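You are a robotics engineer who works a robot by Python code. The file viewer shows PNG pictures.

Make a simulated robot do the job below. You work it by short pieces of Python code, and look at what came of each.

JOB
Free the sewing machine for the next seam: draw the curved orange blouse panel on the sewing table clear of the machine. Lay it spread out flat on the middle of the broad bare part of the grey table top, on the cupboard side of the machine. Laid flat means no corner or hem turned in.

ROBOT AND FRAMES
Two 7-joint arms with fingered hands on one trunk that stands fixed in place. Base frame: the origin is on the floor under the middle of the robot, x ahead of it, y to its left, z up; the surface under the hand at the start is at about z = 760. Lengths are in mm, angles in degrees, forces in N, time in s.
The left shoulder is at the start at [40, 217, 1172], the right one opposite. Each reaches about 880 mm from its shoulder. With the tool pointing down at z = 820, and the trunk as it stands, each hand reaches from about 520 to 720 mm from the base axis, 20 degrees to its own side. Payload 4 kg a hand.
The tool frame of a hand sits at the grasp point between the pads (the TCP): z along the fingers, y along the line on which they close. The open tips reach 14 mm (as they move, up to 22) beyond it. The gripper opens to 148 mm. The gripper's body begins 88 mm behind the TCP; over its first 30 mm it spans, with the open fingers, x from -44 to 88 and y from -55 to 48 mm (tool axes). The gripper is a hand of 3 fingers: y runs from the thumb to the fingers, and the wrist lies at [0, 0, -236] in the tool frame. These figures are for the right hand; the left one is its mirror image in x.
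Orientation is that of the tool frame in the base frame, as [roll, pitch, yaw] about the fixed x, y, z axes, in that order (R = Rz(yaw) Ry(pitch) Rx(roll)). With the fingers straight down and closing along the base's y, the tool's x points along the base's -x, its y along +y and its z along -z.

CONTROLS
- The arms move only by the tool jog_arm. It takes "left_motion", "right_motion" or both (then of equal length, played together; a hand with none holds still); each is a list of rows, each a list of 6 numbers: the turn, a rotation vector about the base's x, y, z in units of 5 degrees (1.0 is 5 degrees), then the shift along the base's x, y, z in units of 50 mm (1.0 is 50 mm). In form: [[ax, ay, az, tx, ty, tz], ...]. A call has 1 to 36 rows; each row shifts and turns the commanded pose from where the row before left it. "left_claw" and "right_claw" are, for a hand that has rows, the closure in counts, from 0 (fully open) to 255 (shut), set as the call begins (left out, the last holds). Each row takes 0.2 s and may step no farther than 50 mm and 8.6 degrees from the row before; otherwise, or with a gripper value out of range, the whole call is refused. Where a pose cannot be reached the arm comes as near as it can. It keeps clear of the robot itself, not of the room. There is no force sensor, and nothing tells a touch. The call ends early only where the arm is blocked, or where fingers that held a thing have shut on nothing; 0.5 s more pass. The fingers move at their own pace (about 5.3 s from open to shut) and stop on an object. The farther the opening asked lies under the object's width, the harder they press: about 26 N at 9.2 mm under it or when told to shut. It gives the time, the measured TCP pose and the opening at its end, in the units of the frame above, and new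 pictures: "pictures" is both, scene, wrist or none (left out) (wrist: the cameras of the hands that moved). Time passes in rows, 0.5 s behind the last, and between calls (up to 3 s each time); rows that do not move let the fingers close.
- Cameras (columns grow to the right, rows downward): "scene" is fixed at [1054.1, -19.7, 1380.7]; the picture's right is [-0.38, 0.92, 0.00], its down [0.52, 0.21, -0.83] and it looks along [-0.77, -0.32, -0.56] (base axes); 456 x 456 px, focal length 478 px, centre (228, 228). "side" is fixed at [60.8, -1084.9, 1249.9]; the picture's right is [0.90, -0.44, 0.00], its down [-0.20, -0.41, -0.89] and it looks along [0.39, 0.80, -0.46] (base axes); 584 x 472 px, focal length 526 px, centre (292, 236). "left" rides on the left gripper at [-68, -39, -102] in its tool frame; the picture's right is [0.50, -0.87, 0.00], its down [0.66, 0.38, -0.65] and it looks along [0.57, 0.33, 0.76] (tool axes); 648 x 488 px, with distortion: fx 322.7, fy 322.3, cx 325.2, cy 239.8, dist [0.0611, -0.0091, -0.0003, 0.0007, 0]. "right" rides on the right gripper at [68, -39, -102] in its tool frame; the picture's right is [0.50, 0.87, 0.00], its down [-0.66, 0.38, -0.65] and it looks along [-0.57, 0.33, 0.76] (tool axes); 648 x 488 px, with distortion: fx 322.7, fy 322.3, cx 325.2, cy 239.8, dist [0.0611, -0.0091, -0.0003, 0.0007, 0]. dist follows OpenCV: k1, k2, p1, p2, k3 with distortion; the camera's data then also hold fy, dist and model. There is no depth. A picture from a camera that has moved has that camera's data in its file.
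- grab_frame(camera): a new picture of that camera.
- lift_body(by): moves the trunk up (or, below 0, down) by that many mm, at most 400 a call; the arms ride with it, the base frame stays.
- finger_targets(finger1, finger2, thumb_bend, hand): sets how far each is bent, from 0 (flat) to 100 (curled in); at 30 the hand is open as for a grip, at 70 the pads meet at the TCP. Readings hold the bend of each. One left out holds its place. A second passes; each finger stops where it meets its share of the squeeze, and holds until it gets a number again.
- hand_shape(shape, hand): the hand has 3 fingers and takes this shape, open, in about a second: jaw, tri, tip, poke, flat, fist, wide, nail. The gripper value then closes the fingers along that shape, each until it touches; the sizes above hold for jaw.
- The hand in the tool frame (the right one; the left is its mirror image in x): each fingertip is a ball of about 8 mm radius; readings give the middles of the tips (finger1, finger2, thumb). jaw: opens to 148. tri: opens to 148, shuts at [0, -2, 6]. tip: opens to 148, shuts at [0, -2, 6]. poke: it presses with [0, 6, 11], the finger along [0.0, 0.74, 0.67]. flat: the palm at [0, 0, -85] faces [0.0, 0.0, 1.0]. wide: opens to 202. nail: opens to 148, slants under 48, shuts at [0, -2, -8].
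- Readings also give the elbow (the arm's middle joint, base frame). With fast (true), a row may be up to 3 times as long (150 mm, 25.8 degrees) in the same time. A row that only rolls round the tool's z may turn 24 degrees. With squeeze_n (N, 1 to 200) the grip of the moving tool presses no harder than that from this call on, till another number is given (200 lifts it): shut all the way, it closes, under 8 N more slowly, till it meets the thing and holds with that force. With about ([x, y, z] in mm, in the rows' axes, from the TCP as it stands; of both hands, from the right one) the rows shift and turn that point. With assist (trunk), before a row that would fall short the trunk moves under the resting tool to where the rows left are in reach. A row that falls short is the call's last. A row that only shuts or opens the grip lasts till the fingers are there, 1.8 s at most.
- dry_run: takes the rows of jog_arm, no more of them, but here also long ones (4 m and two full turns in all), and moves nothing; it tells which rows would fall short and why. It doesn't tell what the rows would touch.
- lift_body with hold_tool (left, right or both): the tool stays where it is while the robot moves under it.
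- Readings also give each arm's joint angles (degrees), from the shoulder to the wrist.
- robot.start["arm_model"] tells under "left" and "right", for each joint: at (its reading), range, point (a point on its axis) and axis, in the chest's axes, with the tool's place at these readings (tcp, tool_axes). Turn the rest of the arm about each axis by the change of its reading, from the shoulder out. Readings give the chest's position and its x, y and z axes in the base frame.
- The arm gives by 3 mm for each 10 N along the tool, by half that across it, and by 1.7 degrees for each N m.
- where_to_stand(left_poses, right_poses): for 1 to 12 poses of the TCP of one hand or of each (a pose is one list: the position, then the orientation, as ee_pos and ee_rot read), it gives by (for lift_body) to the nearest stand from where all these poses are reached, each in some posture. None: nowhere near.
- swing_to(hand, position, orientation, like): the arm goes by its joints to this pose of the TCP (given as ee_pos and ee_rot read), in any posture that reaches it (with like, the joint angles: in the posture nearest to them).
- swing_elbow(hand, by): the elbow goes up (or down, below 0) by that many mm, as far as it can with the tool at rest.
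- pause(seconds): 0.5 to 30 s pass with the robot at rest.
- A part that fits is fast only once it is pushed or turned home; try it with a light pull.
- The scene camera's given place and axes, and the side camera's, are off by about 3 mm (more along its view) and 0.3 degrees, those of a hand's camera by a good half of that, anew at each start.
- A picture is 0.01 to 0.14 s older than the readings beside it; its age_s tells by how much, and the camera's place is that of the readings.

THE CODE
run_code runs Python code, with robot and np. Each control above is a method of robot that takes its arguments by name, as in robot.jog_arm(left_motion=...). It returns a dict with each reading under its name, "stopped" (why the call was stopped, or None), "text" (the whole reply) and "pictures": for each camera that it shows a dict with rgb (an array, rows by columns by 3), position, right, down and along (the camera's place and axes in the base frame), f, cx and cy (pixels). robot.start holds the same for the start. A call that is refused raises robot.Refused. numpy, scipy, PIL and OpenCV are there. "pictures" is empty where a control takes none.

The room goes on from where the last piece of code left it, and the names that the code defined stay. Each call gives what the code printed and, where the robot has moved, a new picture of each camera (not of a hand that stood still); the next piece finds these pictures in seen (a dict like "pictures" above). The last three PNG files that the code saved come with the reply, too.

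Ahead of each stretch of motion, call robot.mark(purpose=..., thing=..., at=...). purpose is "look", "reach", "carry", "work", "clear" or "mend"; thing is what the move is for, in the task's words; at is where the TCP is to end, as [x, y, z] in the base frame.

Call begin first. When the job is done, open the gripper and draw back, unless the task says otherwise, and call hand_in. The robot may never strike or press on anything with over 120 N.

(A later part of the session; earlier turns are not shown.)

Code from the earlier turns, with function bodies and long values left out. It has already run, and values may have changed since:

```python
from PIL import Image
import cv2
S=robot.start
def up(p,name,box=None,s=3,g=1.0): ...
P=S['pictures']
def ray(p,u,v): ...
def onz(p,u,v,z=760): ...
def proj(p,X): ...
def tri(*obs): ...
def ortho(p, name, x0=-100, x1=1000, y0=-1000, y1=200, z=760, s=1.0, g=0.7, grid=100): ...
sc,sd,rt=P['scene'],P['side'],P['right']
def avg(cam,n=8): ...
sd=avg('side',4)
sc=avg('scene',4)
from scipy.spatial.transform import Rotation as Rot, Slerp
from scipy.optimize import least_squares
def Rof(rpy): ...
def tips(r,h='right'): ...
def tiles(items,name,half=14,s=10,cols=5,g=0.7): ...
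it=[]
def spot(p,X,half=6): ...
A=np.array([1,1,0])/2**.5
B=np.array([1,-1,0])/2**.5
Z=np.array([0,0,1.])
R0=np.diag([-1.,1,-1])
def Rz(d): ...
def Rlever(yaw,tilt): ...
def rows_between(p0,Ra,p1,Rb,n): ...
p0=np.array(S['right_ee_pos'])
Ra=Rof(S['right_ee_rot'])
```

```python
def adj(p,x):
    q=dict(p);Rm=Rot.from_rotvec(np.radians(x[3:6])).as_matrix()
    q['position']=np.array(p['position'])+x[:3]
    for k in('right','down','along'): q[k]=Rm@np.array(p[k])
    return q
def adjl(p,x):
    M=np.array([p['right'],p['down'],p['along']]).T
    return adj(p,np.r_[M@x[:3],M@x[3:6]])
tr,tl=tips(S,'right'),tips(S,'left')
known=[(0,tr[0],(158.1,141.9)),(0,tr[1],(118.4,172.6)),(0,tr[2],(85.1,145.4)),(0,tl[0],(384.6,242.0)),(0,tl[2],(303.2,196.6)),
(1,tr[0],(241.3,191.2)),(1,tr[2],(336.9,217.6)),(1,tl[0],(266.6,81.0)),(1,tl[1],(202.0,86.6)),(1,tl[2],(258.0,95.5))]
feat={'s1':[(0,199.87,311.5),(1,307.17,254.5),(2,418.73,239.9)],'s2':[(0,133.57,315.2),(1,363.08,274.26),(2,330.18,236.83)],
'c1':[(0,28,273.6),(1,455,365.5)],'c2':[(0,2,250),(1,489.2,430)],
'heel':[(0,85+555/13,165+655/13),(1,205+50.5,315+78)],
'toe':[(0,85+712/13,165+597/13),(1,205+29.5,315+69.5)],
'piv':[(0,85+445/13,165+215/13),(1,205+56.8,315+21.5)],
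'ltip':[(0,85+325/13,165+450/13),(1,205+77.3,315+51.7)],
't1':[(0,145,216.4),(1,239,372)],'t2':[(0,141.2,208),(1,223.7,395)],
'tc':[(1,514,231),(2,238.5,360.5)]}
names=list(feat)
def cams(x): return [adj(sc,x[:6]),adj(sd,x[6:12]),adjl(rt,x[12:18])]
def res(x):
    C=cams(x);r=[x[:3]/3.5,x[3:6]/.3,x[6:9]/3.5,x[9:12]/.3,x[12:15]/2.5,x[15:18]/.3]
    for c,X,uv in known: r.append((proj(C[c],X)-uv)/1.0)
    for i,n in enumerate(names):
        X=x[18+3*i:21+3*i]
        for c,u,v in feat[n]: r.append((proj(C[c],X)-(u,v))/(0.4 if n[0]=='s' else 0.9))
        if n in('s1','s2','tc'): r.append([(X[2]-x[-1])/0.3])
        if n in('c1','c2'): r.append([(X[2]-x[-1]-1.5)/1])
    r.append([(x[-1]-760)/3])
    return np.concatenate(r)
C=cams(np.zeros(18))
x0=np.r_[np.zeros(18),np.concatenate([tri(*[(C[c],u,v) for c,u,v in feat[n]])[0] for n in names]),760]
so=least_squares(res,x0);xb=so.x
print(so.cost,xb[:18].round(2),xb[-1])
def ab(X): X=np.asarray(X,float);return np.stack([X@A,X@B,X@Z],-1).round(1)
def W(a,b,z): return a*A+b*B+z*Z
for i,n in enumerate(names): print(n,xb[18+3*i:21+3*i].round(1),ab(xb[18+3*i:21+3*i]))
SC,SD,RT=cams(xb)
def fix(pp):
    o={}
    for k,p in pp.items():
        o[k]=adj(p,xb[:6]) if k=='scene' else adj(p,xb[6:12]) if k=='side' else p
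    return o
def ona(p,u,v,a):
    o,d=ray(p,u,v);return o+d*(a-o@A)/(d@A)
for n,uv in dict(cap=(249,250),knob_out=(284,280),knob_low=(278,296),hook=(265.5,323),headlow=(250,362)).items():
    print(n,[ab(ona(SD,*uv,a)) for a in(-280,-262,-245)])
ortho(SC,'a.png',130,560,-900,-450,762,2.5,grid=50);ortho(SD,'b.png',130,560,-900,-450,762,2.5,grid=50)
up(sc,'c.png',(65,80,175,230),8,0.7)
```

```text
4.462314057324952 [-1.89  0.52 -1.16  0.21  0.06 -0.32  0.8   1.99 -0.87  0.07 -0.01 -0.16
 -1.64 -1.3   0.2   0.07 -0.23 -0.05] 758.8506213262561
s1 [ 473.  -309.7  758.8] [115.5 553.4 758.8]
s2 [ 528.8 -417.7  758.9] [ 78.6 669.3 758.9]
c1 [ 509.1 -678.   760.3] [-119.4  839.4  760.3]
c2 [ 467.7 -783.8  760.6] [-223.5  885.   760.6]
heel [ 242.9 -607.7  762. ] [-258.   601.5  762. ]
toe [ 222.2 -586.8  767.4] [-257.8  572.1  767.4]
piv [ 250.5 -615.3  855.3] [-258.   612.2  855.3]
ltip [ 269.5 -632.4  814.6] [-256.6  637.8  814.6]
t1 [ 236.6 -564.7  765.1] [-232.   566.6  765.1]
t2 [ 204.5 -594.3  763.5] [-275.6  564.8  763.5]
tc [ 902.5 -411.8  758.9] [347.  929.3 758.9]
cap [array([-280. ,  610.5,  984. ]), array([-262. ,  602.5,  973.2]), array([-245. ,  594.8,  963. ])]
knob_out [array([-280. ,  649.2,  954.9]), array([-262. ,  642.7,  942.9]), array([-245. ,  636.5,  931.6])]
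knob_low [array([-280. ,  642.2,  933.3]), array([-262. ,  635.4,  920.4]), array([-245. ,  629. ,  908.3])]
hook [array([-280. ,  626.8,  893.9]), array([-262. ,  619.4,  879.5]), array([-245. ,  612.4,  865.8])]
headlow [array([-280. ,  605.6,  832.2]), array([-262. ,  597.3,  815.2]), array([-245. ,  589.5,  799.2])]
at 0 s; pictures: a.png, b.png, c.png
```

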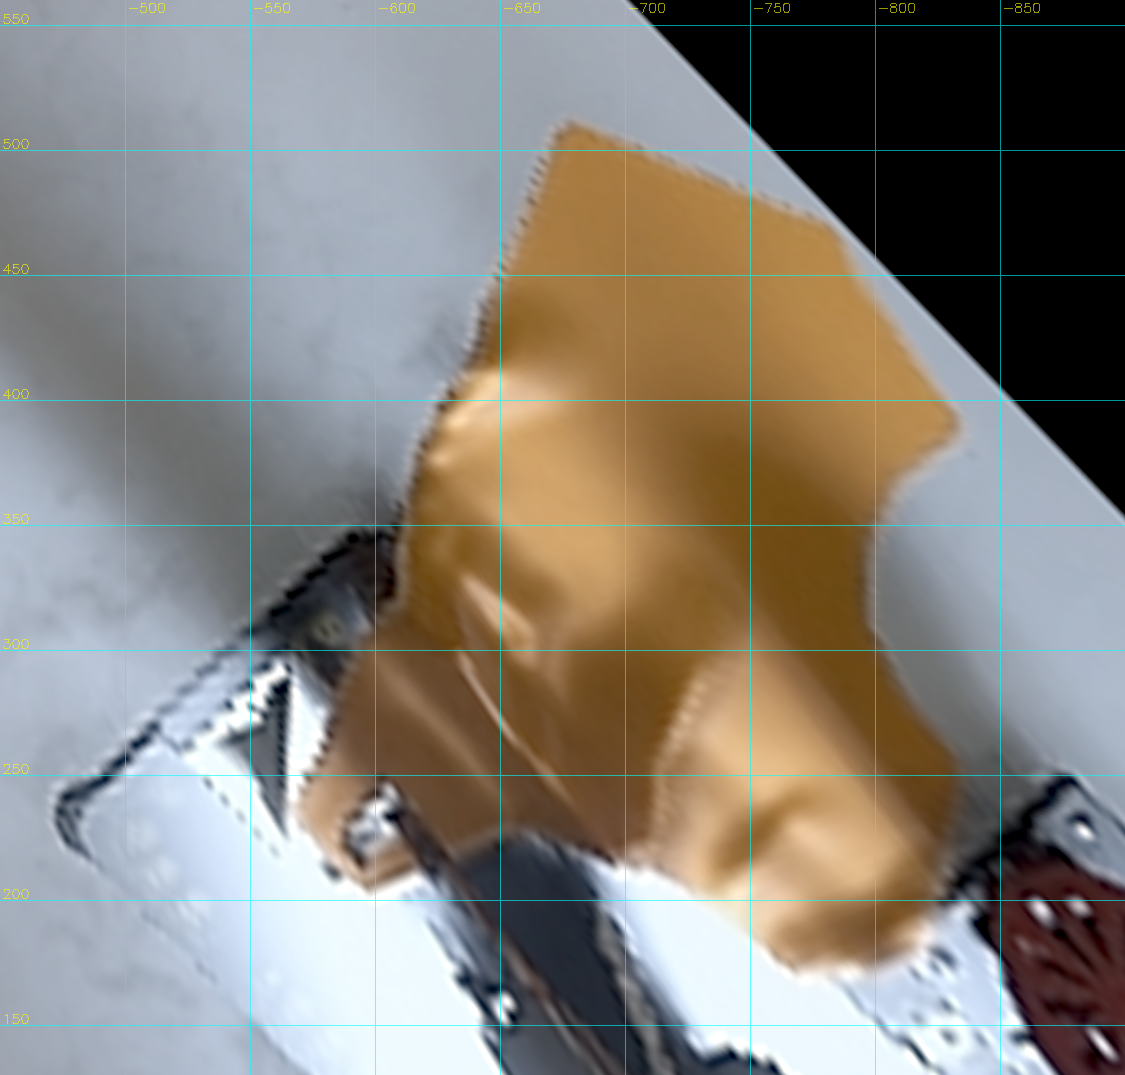

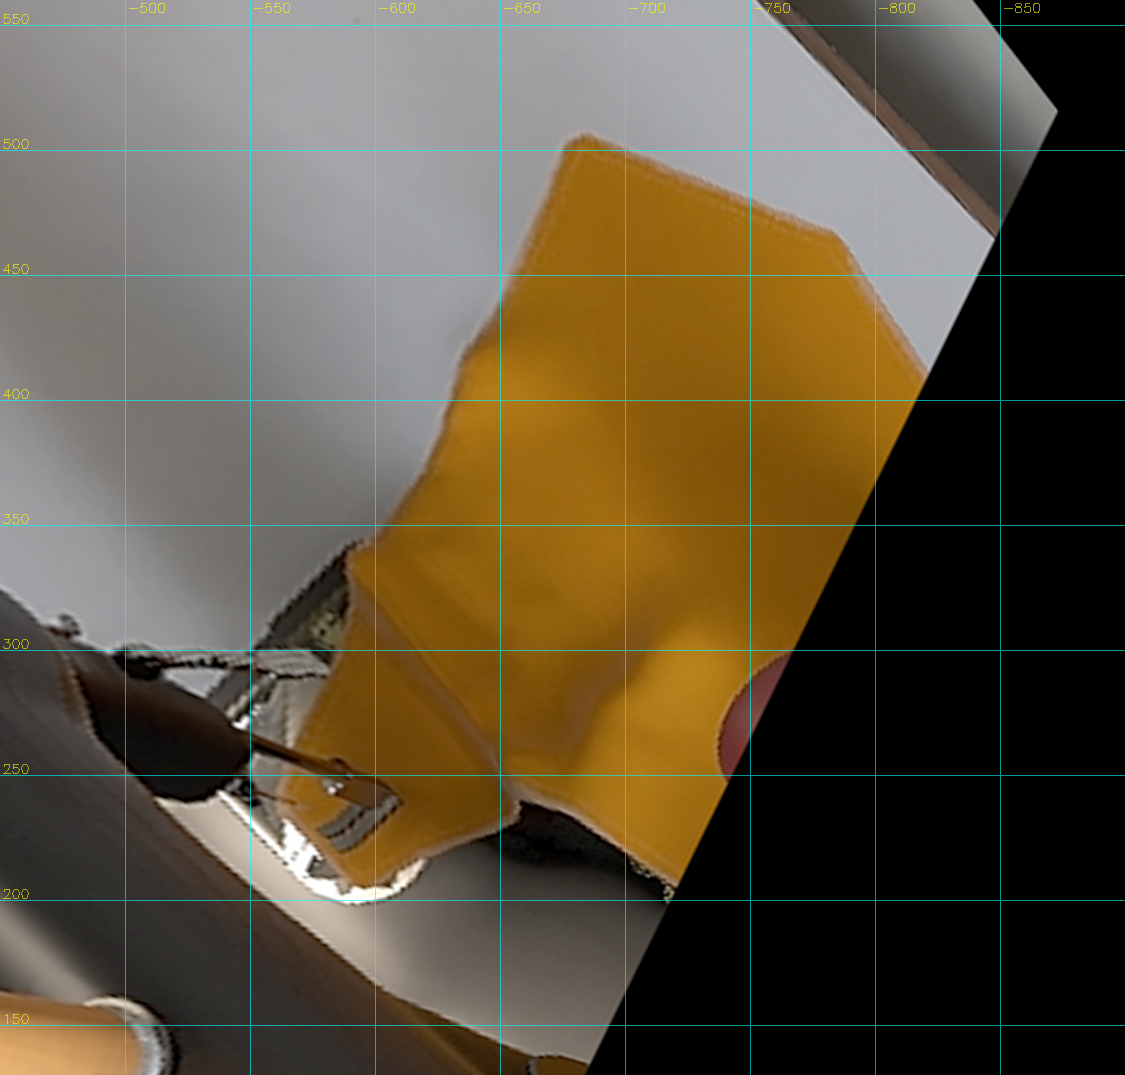

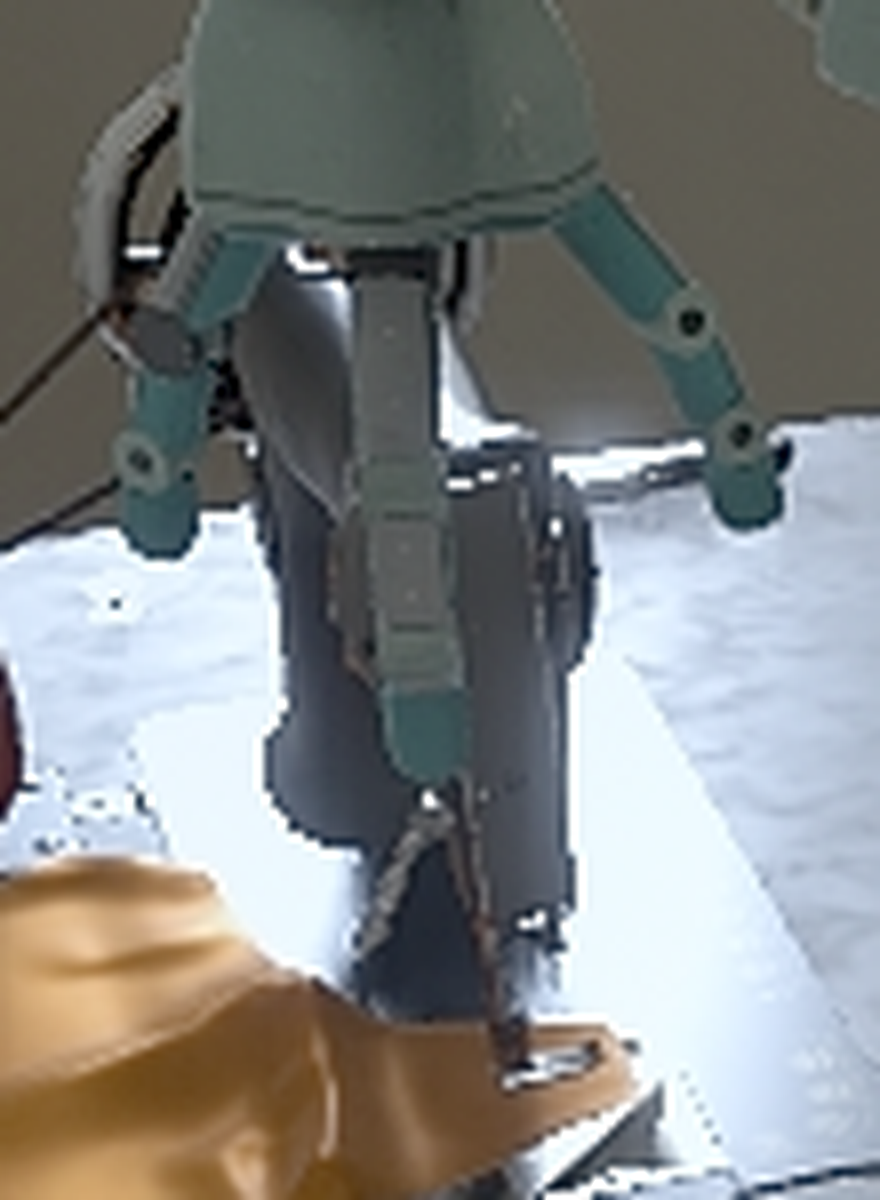

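```python
from scipy.interpolate import PchipInterpolator, CubicSpline
FT=np.array([[71,41,6],[-71,41,6],[0,-82,6.]])
cmd={'right':(np.array(S['right_ee_pos']),Rof(S['right_ee_rot'])),'left':(np.array(S['left_ee_pos']),Rof(S['left_ee_rot']))}
def ease(n):
    t=np.arange(1,n+1)/n
    return 0.6*(3*t*t-2*t**3)+0.4*t
def path(wps,n,h='right',ts=None):
    w=[cmd[h]]+list(wps)
    Ps=np.array([x[0] for x in w],float);Rs=Rot.from_matrix([x[1] for x in w])
    if ts is None:
        d=np.linalg.norm(np.diff(Ps,axis=0),axis=1)+2*np.degrees((Rs[1:]*Rs[:-1].inv()).magnitude())+1e-6
        ts=np.r_[0,np.cumsum(d)]/d.sum()
    ts=np.array(ts,float);ts[-1]=1
    t=np.clip(ease(n),0,1)
    return list(zip(PchipInterpolator(ts,Ps)(t),Slerp(ts,Rs)(t).as_matrix()))
def torows(poses,h='right'):
    p,R=cmd[h];rows=[]
    for q,Q in poses:
        rows.append([float(v) for v in np.r_[Rot.from_matrix(Q@R.T).as_rotvec(degrees=True)/5,(q-p)/50]]);p,R=q,Q
    return rows
LOG=[]
def go(poses,h='right',**kw):
    r=robot.jog_arm(**{h+'_motion':torows(poses,h)},**kw)
    cmd[h]=(np.array(poses[-1][0]),poses[-1][1]);LOG.append(r)
    print('t',r['time'],'stopped',r['stopped'],'cmd',cmd[h][0].round(1),'meas',r[h+'_ee_pos'],'rot err',Rot.from_matrix(Rof(r[h+'_ee_rot'])@cmd[h][1].T).as_rotvec(degrees=True).round(2))
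    print(' tips abz',ab(tips(r,h)).tolist(),'bend',r[h+'_bend'],'q',r[h+'_joint angles'],'chest',r['chest position'])
    if r['stopped']: print(r['text'])
    return r
RL=Rlever(68,52)
pre=W(-210,623,826)-RL@FT[1]
print(ab(pre))
mid=W(-150,675,955);Rm=Slerp([0,1],Rot.from_matrix([cmd['right'][1],RL]))(0.55).as_matrix()
ps=path([(mid,Rm),(pre,RL)],16)
for q,Q in ps: print(ab(q+FT@Q.T).round().tolist(),'cam',ab(q+Q@[68,-39,-102]).round(),'wr',(q+Q@[0,0,-236]).round())
rows=np.array(torows(ps));print(np.linalg.norm(rows[:,:3],axis=1).max()*5,np.linalg.norm(rows[:,3:],axis=1).max()*50)
print(robot.dry_run(right_motion=torows(ps))['text'])
```

```text
[-235.6  688.5  868.6]
[[-148.0, 548.0, 988.0], [-44.0, 644.0, 983.0], [-179.0, 686.0, 986.0]] cam [-197.  611. 1097.] wr [ 364. -528. 1228.]
[[-154.0, 556.0, 989.0], [-45.0, 645.0, 976.0], [-177.0, 696.0, 984.0]] cam [-194.  624. 1097.] wr [ 379. -531. 1224.]
[[-162.0, 566.0, 990.0], [-47.0, 646.0, 968.0], [-175.0, 707.0, 981.0]] cam [-191.  641. 1097.] wr [ 397. -533. 1219.]
[[-171.0, 577.0, 990.0], [-51.0, 647.0, 958.0], [-173.0, 718.0, 976.0]] cam [-187.  659. 1096.] wr [ 416. -534. 1210.]
[[-181.0, 590.0, 990.0], [-58.0, 647.0, 947.0], [-171.0, 730.0, 969.0]] cam [-182.  677. 1092.] wr [ 435. -534. 1199.]
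[[-192.0, 604.0, 989.0], [-67.0, 646.0, 935.0], [-169.0, 741.0, 960.0]] cam [-176.  695. 1087.] wr [ 453. -532. 1185.]
[[-202.0, 618.0, 988.0], [-79.0, 644.0, 922.0], [-168.0, 751.0, 950.0]] cam [-170.  712. 1079.] wr [ 468. -529. 1168.]
[[-212.0, 632.0, 985.0], [-92.0, 644.0, 910.0], [-169.0, 759.0, 938.0]] cam [-166.  726. 1069.] wr [ 478. -527. 1150.]
[[-223.0, 643.0, 979.0], [-106.0, 643.0, 898.0], [-173.0, 765.0, 926.0]] cam [-165.  736. 1057.] wr [ 483. -527. 1132.]
[[-234.0, 652.0, 972.0], [-122.0, 641.0, 886.0], [-179.0, 768.0, 912.0]] cam [-166.  743. 1044.] wr [ 484. -526. 1113.]
[[-246.0, 660.0, 964.0], [-139.0, 638.0, 873.0], [-186.0, 770.0, 898.0]] cam [-168.  748. 1030.] wr [ 482. -525. 1093.]
[[-257.0, 666.0, 956.0], [-156.0, 635.0, 861.0], [-194.0, 770.0, 884.0]] cam [-171.  751. 1015.] wr [ 477. -525. 1073.]
[[-268.0, 671.0, 948.0], [-173.0, 631.0, 850.0], [-202.0, 769.0, 870.0]] cam [-175.  752. 1001.] wr [ 471. -524. 1054.]
[[-277.0, 674.0, 940.0], [-188.0, 628.0, 840.0], [-209.0, 767.0, 858.0]] cam [-178.  752.  988.] wr [ 464. -523. 1038.]
[[-285.0, 677.0, 934.0], [-201.0, 625.0, 832.0], [-216.0, 766.0, 847.0]] cam [-182.  752.  977.] wr [ 457. -522. 1024.]
[[-290.0, 678.0, 929.0], [-210.0, 623.0, 826.0], [-221.0, 764.0, 840.0]] cam [-184.  751.  969.] wr [ 452. -522. 1014.]
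8.049561085886905 16.775689595629846
every row is in reach
right fingertips at the last pose, as now bent (base frame): [[274.0, -683.0, 931.0], [291.0, -587.0, 828.0], [384.0, -694.0, 841.0]]
at 0 s; pictures: scene, side
```

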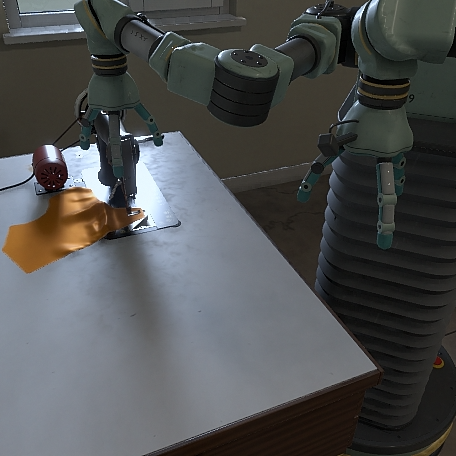

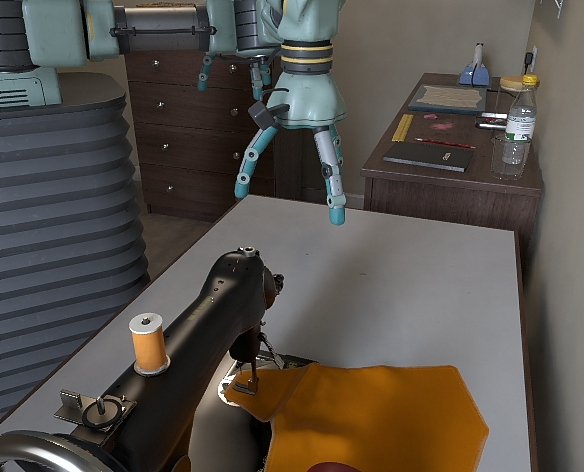

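```python
RL=Rlever(72,52)
pre=W(-205,624,826)-RL@FT[1]
mid=W(-135,685,945);Rm=Slerp([0,1],Rot.from_matrix([cmd['right'][1],RL]))(0.65).as_matrix()
ps=path([(mid,Rm),(pre,RL)],18)
f1=np.array([ab(q+Q@FT[0]) for q,Q in ps]);print(f1[7:].round())
dmin=np.linalg.norm(f1-[-262,640,942],axis=1).min();print(dmin)
rows=np.array(torows(ps));mx=np.linalg.norm(rows[:,:3],axis=1).max()*5;print(mx)
d=robot.dry_run(right_motion=torows(ps))['text'];print(d)
if dmin>35 and mx<8.6 and 'every row' in d:
    robot.mark(purpose='reach',thing='presser foot lever of the sewing machine',at=[float(v) for v in W(-260,623,815)-RL@FT[1]])
    r=go(ps)
```

```text
[[-186.  629.  988.]
 [-194.  643.  986.]
 [-202.  655.  981.]
 [-211.  663.  974.]
 [-222.  670.  967.]
 [-234.  676.  959.]
 [-246.  680.  951.]
 [-257.  684.  943.]
 [-268.  686.  936.]
 [-276.  688.  930.]
 [-283.  688.  926.]]
43.87983591582815
7.903068260225458
every row is in reach
right fingertips at the last pose, as now bent (base frame): [[287.0, -685.0, 928.0], [296.0, -584.0, 828.0], [393.0, -688.0, 834.0]]
t 5.0 stopped None cmd [ 328.8 -650.9  864.9] meas [328.7, -647.4, 866.4] rot err [ 0.1   0.02 -0.04]
 tips abz [[-280.7, 685.8, 927.3], [-202.5, 621.3, 827.9], [-207.0, 763.0, 833.2]] bend [30.0, 30.0, 30.0] q [56.2, 2.4, 70.2, 79.8, 54.9, 91.5, -80.6] chest [5.7, -2.3, 1170.8]
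at 5 s; pictures: scene, right, side
```

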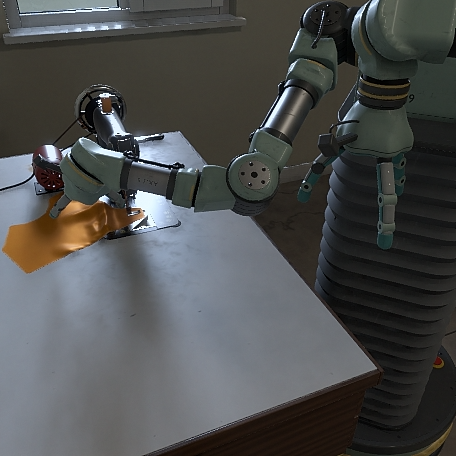

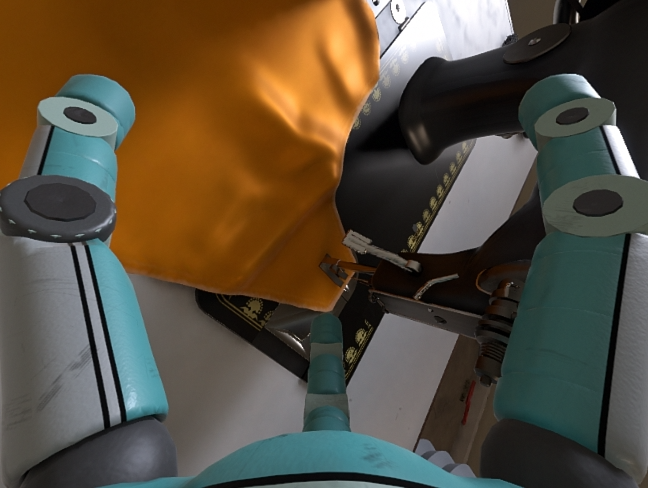

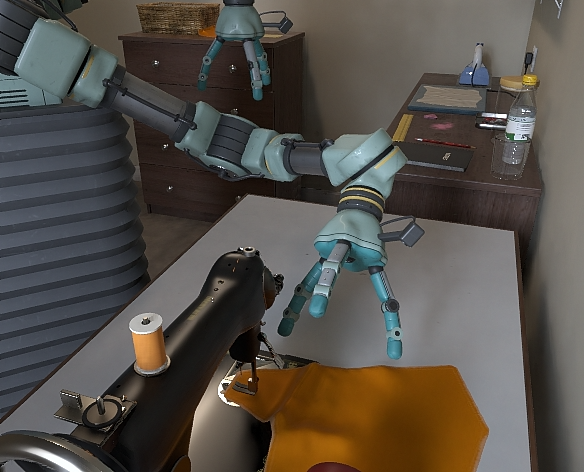

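```python
g=robot.grab_frame(camera='right');print(g['text'])
w1=avg('right',4);s1=fix({'side':avg('side',3)})['side']
print(w1['position'],seen['right']['position'])
up(w1,'a.png',(290,200,530,400),5.5,0.55)
up(s1,'b.png',(205,260,345,420),7,0.6)
t=tips(r)
tiles([(s1,t[i],'tip%d'%i) for i in range(3)]+[(w1,t[1],'tip1')],'c.png',half=20,s=7,cols=4)
for i,n in enumerate(names): print(n,proj(w1,xb[18+3*i:21+3*i]).round(1),proj(adjl(w1,xb[12:18]),xb[18+3*i:21+3*i]).round(1))
```

```text
taken
right None 2.263080611572942
side None 0.5403879517990093
[ 413.6 -654.8  963.6] [ 413.6 -654.8  963.6]
s1 [-2579.1   957.4] [-2579.1   959.8]
s2 [-2579.1   809.7] [-2579.1   816.9]
c1 [-2579.1   121.2] [-2579.1   126. ]
c2 [-2579.1  -241.8] [-2579.1  -236.4]
heel [319.7 257.4] [323.  259.4]
toe [342.3 278.9] [345.5 280.9]
piv [411.6 265.5] [415.9 268.3]
ltip [340.4 235. ] [344.3 237.4]
t1 [328.6 306.9] [331.8 308.9]
t2 [353.2 266.7] [356.3 268.6]
tc [-2579.1   578.1] [-2579.1   636.7]
at 5 s; pictures: a.png, b.png, c.png
```

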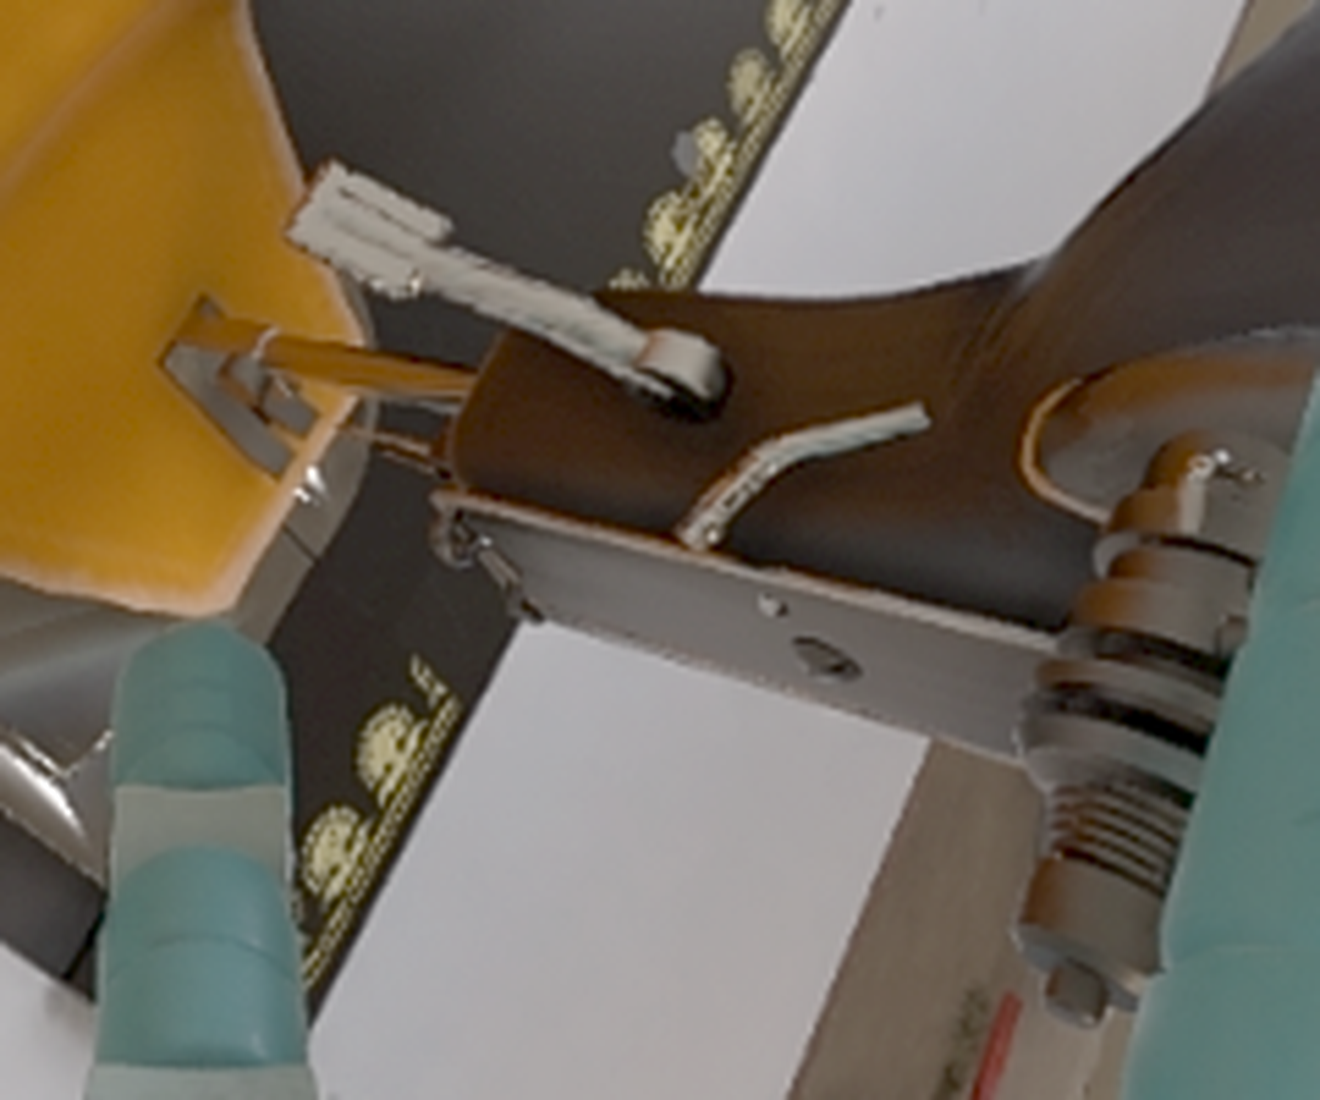

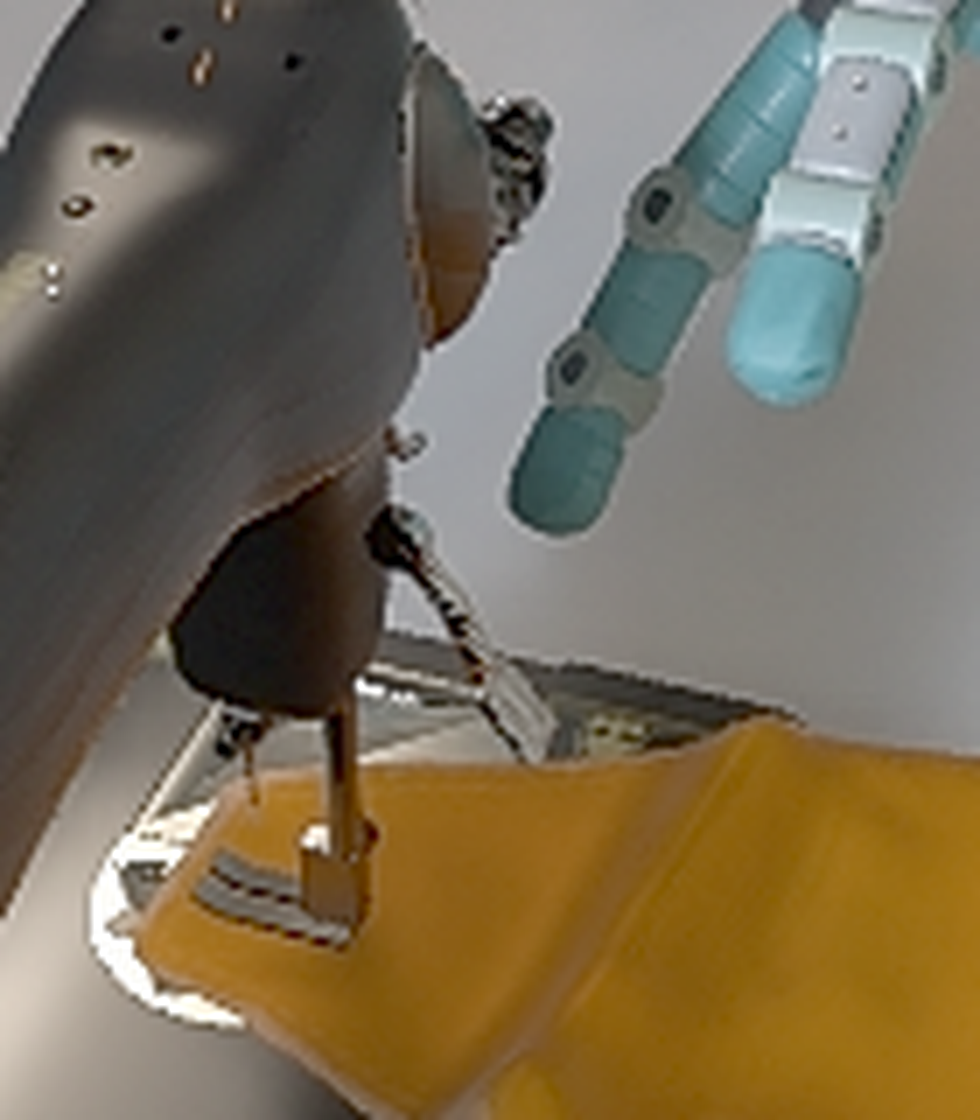

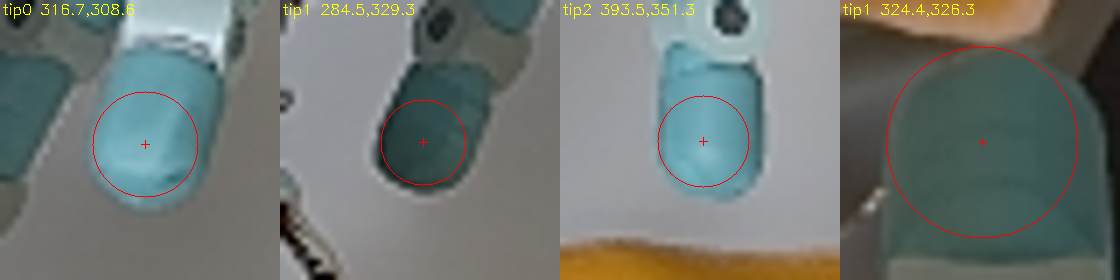

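```python
def fix(pp):
    o={}
    for k,p in pp.items():
        o[k]=adj(p,xb[:6]) if k=='scene' else adj(p,xb[6:12]) if k=='side' else adjl(p,xb[12:18]) if k=='right' else p
    return o
W1=adjl(w1,xb[12:18])
def wa(u,v): return (W1,290+u/5.5,200+v/5.5)
def sb(u,v): return (s1,205+u/7,260+v/7)
for n,a_,b_ in [('piv',(680,370),(398,537)),('tip -a corner',(332,163),(535,760)),('tip +a corner',(288,235),(558,725)),('pad -a',(450,225),(485,700)),('heel -a',(205,293),(345,945)),('hook end',(925,415),(388,437)),('knob end',(1075,1000),(525,120)),('t1',(225,612),(228,783)),('t2',(365,365),(133,945))]:
    X,e=tri(wa(*a_),sb(*b_));print(n,ab(X),e)
def onb(p,u,v,b):
    o,d=ray(p,u,v);return o+d*(b-o@B)/(d@B)
for n,uv in dict(face_low=(440,495),face_mid=(690,545),back_low=(500,335)).items():
    print(n,[ab(onb(*wa(*uv),b)) for b in(602,606,610)])
print([ab(ona(*sb(382,660),a)) for a in(-240,-250,-270)])
print(ab(tri((W1,326.3,327),sb(560,485))[0]),ab(t[1]))
```

```text
piv [-257.8  612.6  854.4] [0.4, 0.4]
tip -a corner [-262.5  638.7  816.8] [0.1, 0.1]
tip +a corner [-251.9  638.7  816.5] [0.4, 0.4]
pad -a [-262.7  629.3  828.3] [0.6, 0.6]
heel -a [-263.8  602.2  764. ] [0.4, 0.4]
hook end [-259.6  611.2  878.5] [1.6, 1.6]
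knob end [-209.2  618.3  911.3] [0.4, 0.4]
t1 [-230.5  564.   763.1] [0.1, 0.1]
t2 [-276.8  566.3  764.4] [0.6, 0.6]
face_low [array([-241.6,  602. ,  823.5]), array([-239.8,  606. ,  827.1]), array([-237.9,  610. ,  830.7])]
face_mid [array([-243.3,  602. ,  857.3]), array([-241.4,  606. ,  860. ]), array([-239.5,  610. ,  862.7])]
back_low [array([-265.3,  602. ,  819. ]), array([-262.9,  606. ,  822.7]), array([-260.4,  610. ,  826.4])]
[array([-240. ,  601. ,  810.9]), array([-250. ,  605.3,  819.9]), array([-270. ,  613.9,  838.1])]
[-202.5  622.4  827.6] [-202.5  621.3  827.9]
at 5 s; pictures: none, as the robot has not moved
```

```python
off=tips(r)[1]-(cmd['right'][0]+RL@FT[1]);print(off)
def fpos(th,rad=41,dn=11,a=-257.5):
    c,s=np.cos(np.radians(th)),np.sin(np.radians(th))
    return W(a,612.5+rad*c+dn*s,854.5+rad*s-dn*c)
def tcpF(f,R=None): 
    R=RL if R is None else R
    return f-R@FT[1]-off
ps=path([(tcpF(fpos(-55,43,17,-235)+2*Z),RL),(tcpF(fpos(-55,42,16)),RL)],7)
r=go(ps,pictures='both')
pp=fix(r['pictures']);print(pp.keys())
up(pp['right'],'a.png',(270,240,470,400),6,0.55)
sdp=fix(robot.grab_frame(camera='side')['pictures'])['side']
up(sdp,'b.png',(205,290,345,420),7,0.6)
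```

```text
[-0.13703362  3.72568423  1.91185885]
t 6.9 stopped None cmd [ 291.5 -691.4  847.9] meas [291.1, -688.6, 850.6] rot err [ 0.2   0.01 -0.14]
 tips abz [[-336.5, 688.3, 911.4], [-256.6, 623.9, 812.3], [-262.8, 765.5, 817.3]] bend [30.0, 29.0, 30.0] q [53.1, 7.6, 72.6, 79.2, 61.3, 87.5, -82.1] chest [5.7, -2.3, 1170.8]
dict_keys(['scene', 'right'])
at 7 s; pictures: scene, right, side, a.png, b.png
```

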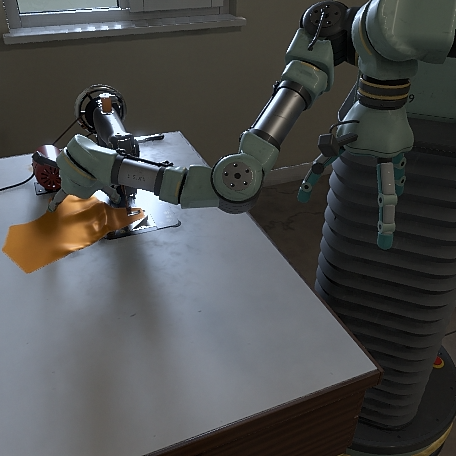

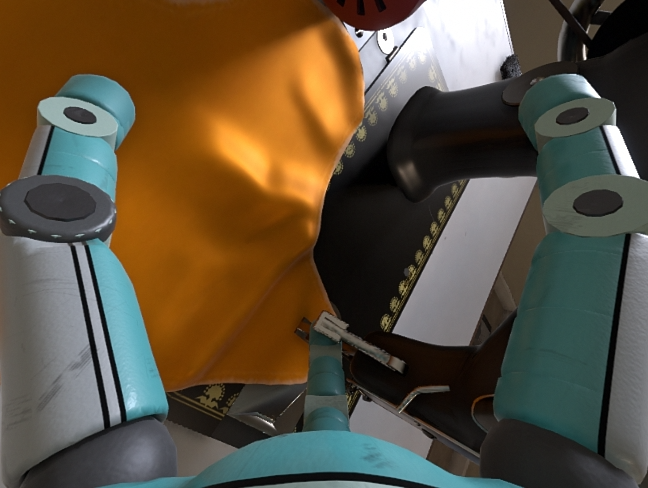

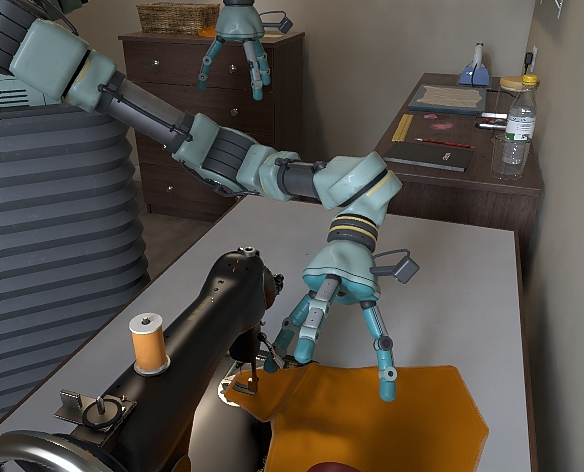

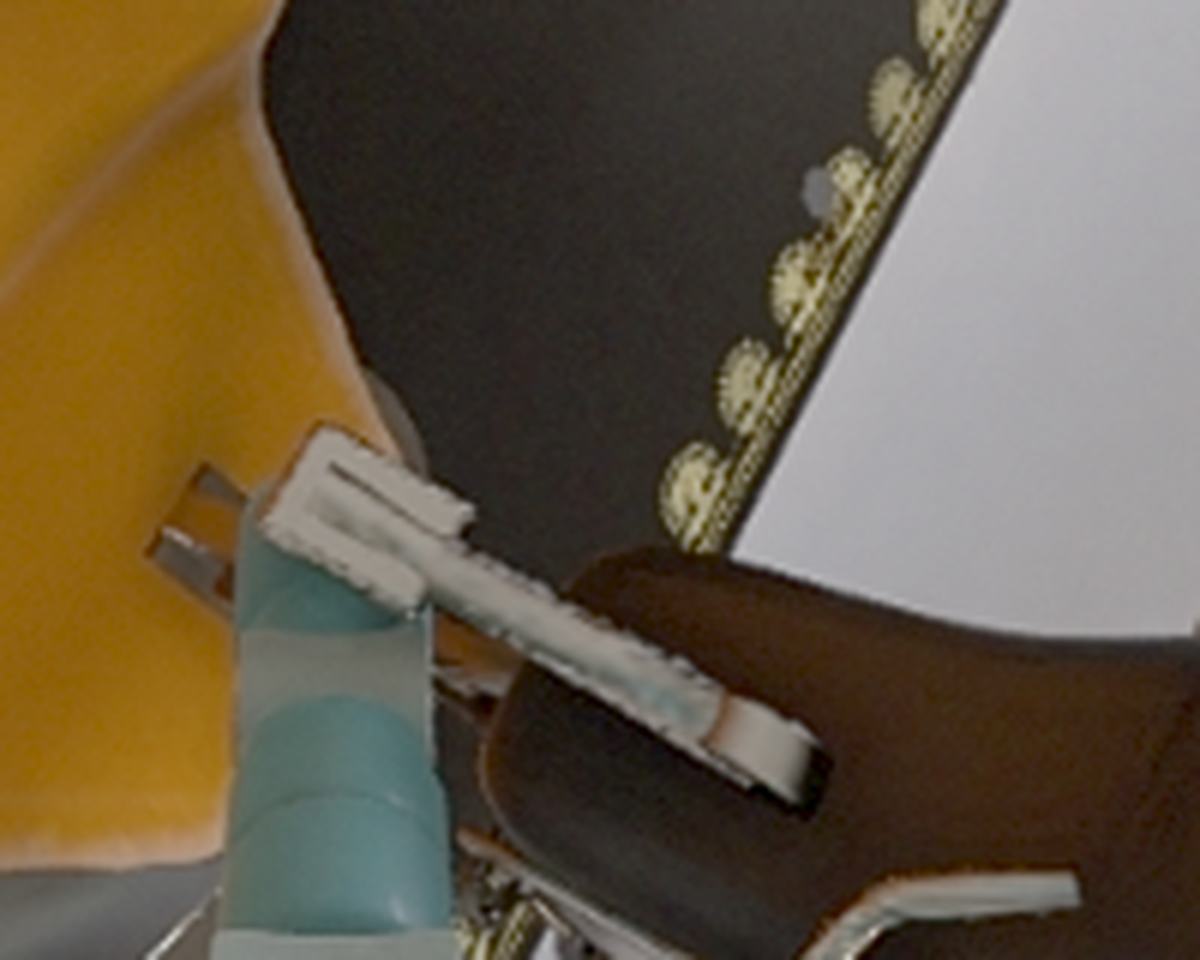

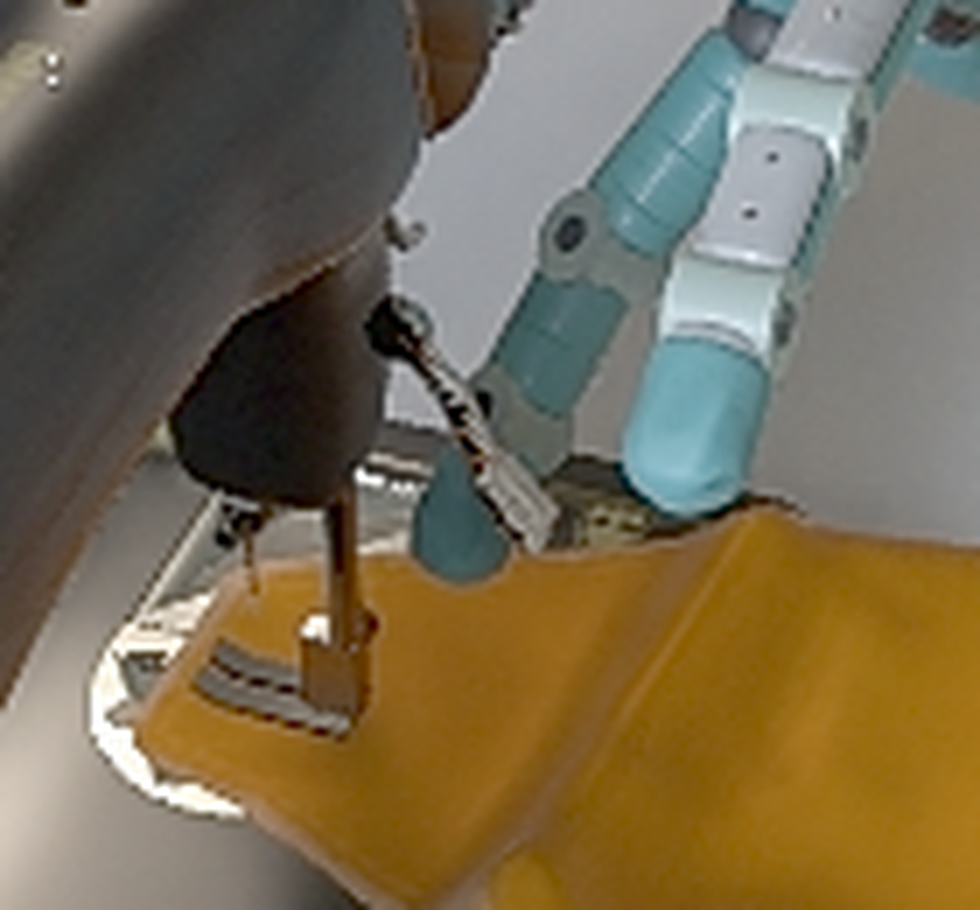

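```python
def look(box=(205,270,365,420),wbox=(250,220,490,400)):
    global wp,sp
    wp=fix(robot.grab_frame(camera='right')['pictures'])['right'];sp=fix(robot.grab_frame(camera='side')['pictures'])['side']
    up(wp,'a.png',wbox,5,0.55);up(sp,'b.png',box,7,0.6)
e=ease(10)
ps=[(tcpF(fpos(-55+50*x,42-3*min(1,3*x),16-4*min(1,3*x),-257.5-2*min(1,3*x))),RL) for x in e]
robot.mark(purpose='work',thing='presser foot lever of the sewing machine',at=[float(v) for v in ps[-1][0]+off])
r=go(ps);look()
```

```text
t 9.5 stopped None cmd [ 309.  -711.8  876.1] meas [309.2, -709.8, 876.2] rot err [ 0.09 -0.12 -0.3 ]
 tips abz [[-338.7, 715.8, 937.0], [-261.2, 653.7, 837.4], [-265.2, 793.5, 843.1]] bend [30.0, 31.0, 30.0] q [57.2, 11.4, 71.2, 73.3, 57.9, 89.4, -81.6] chest [6.0, -2.4, 1170.8]
at 9 s; pictures: scene, right, side, a.png, b.png
```

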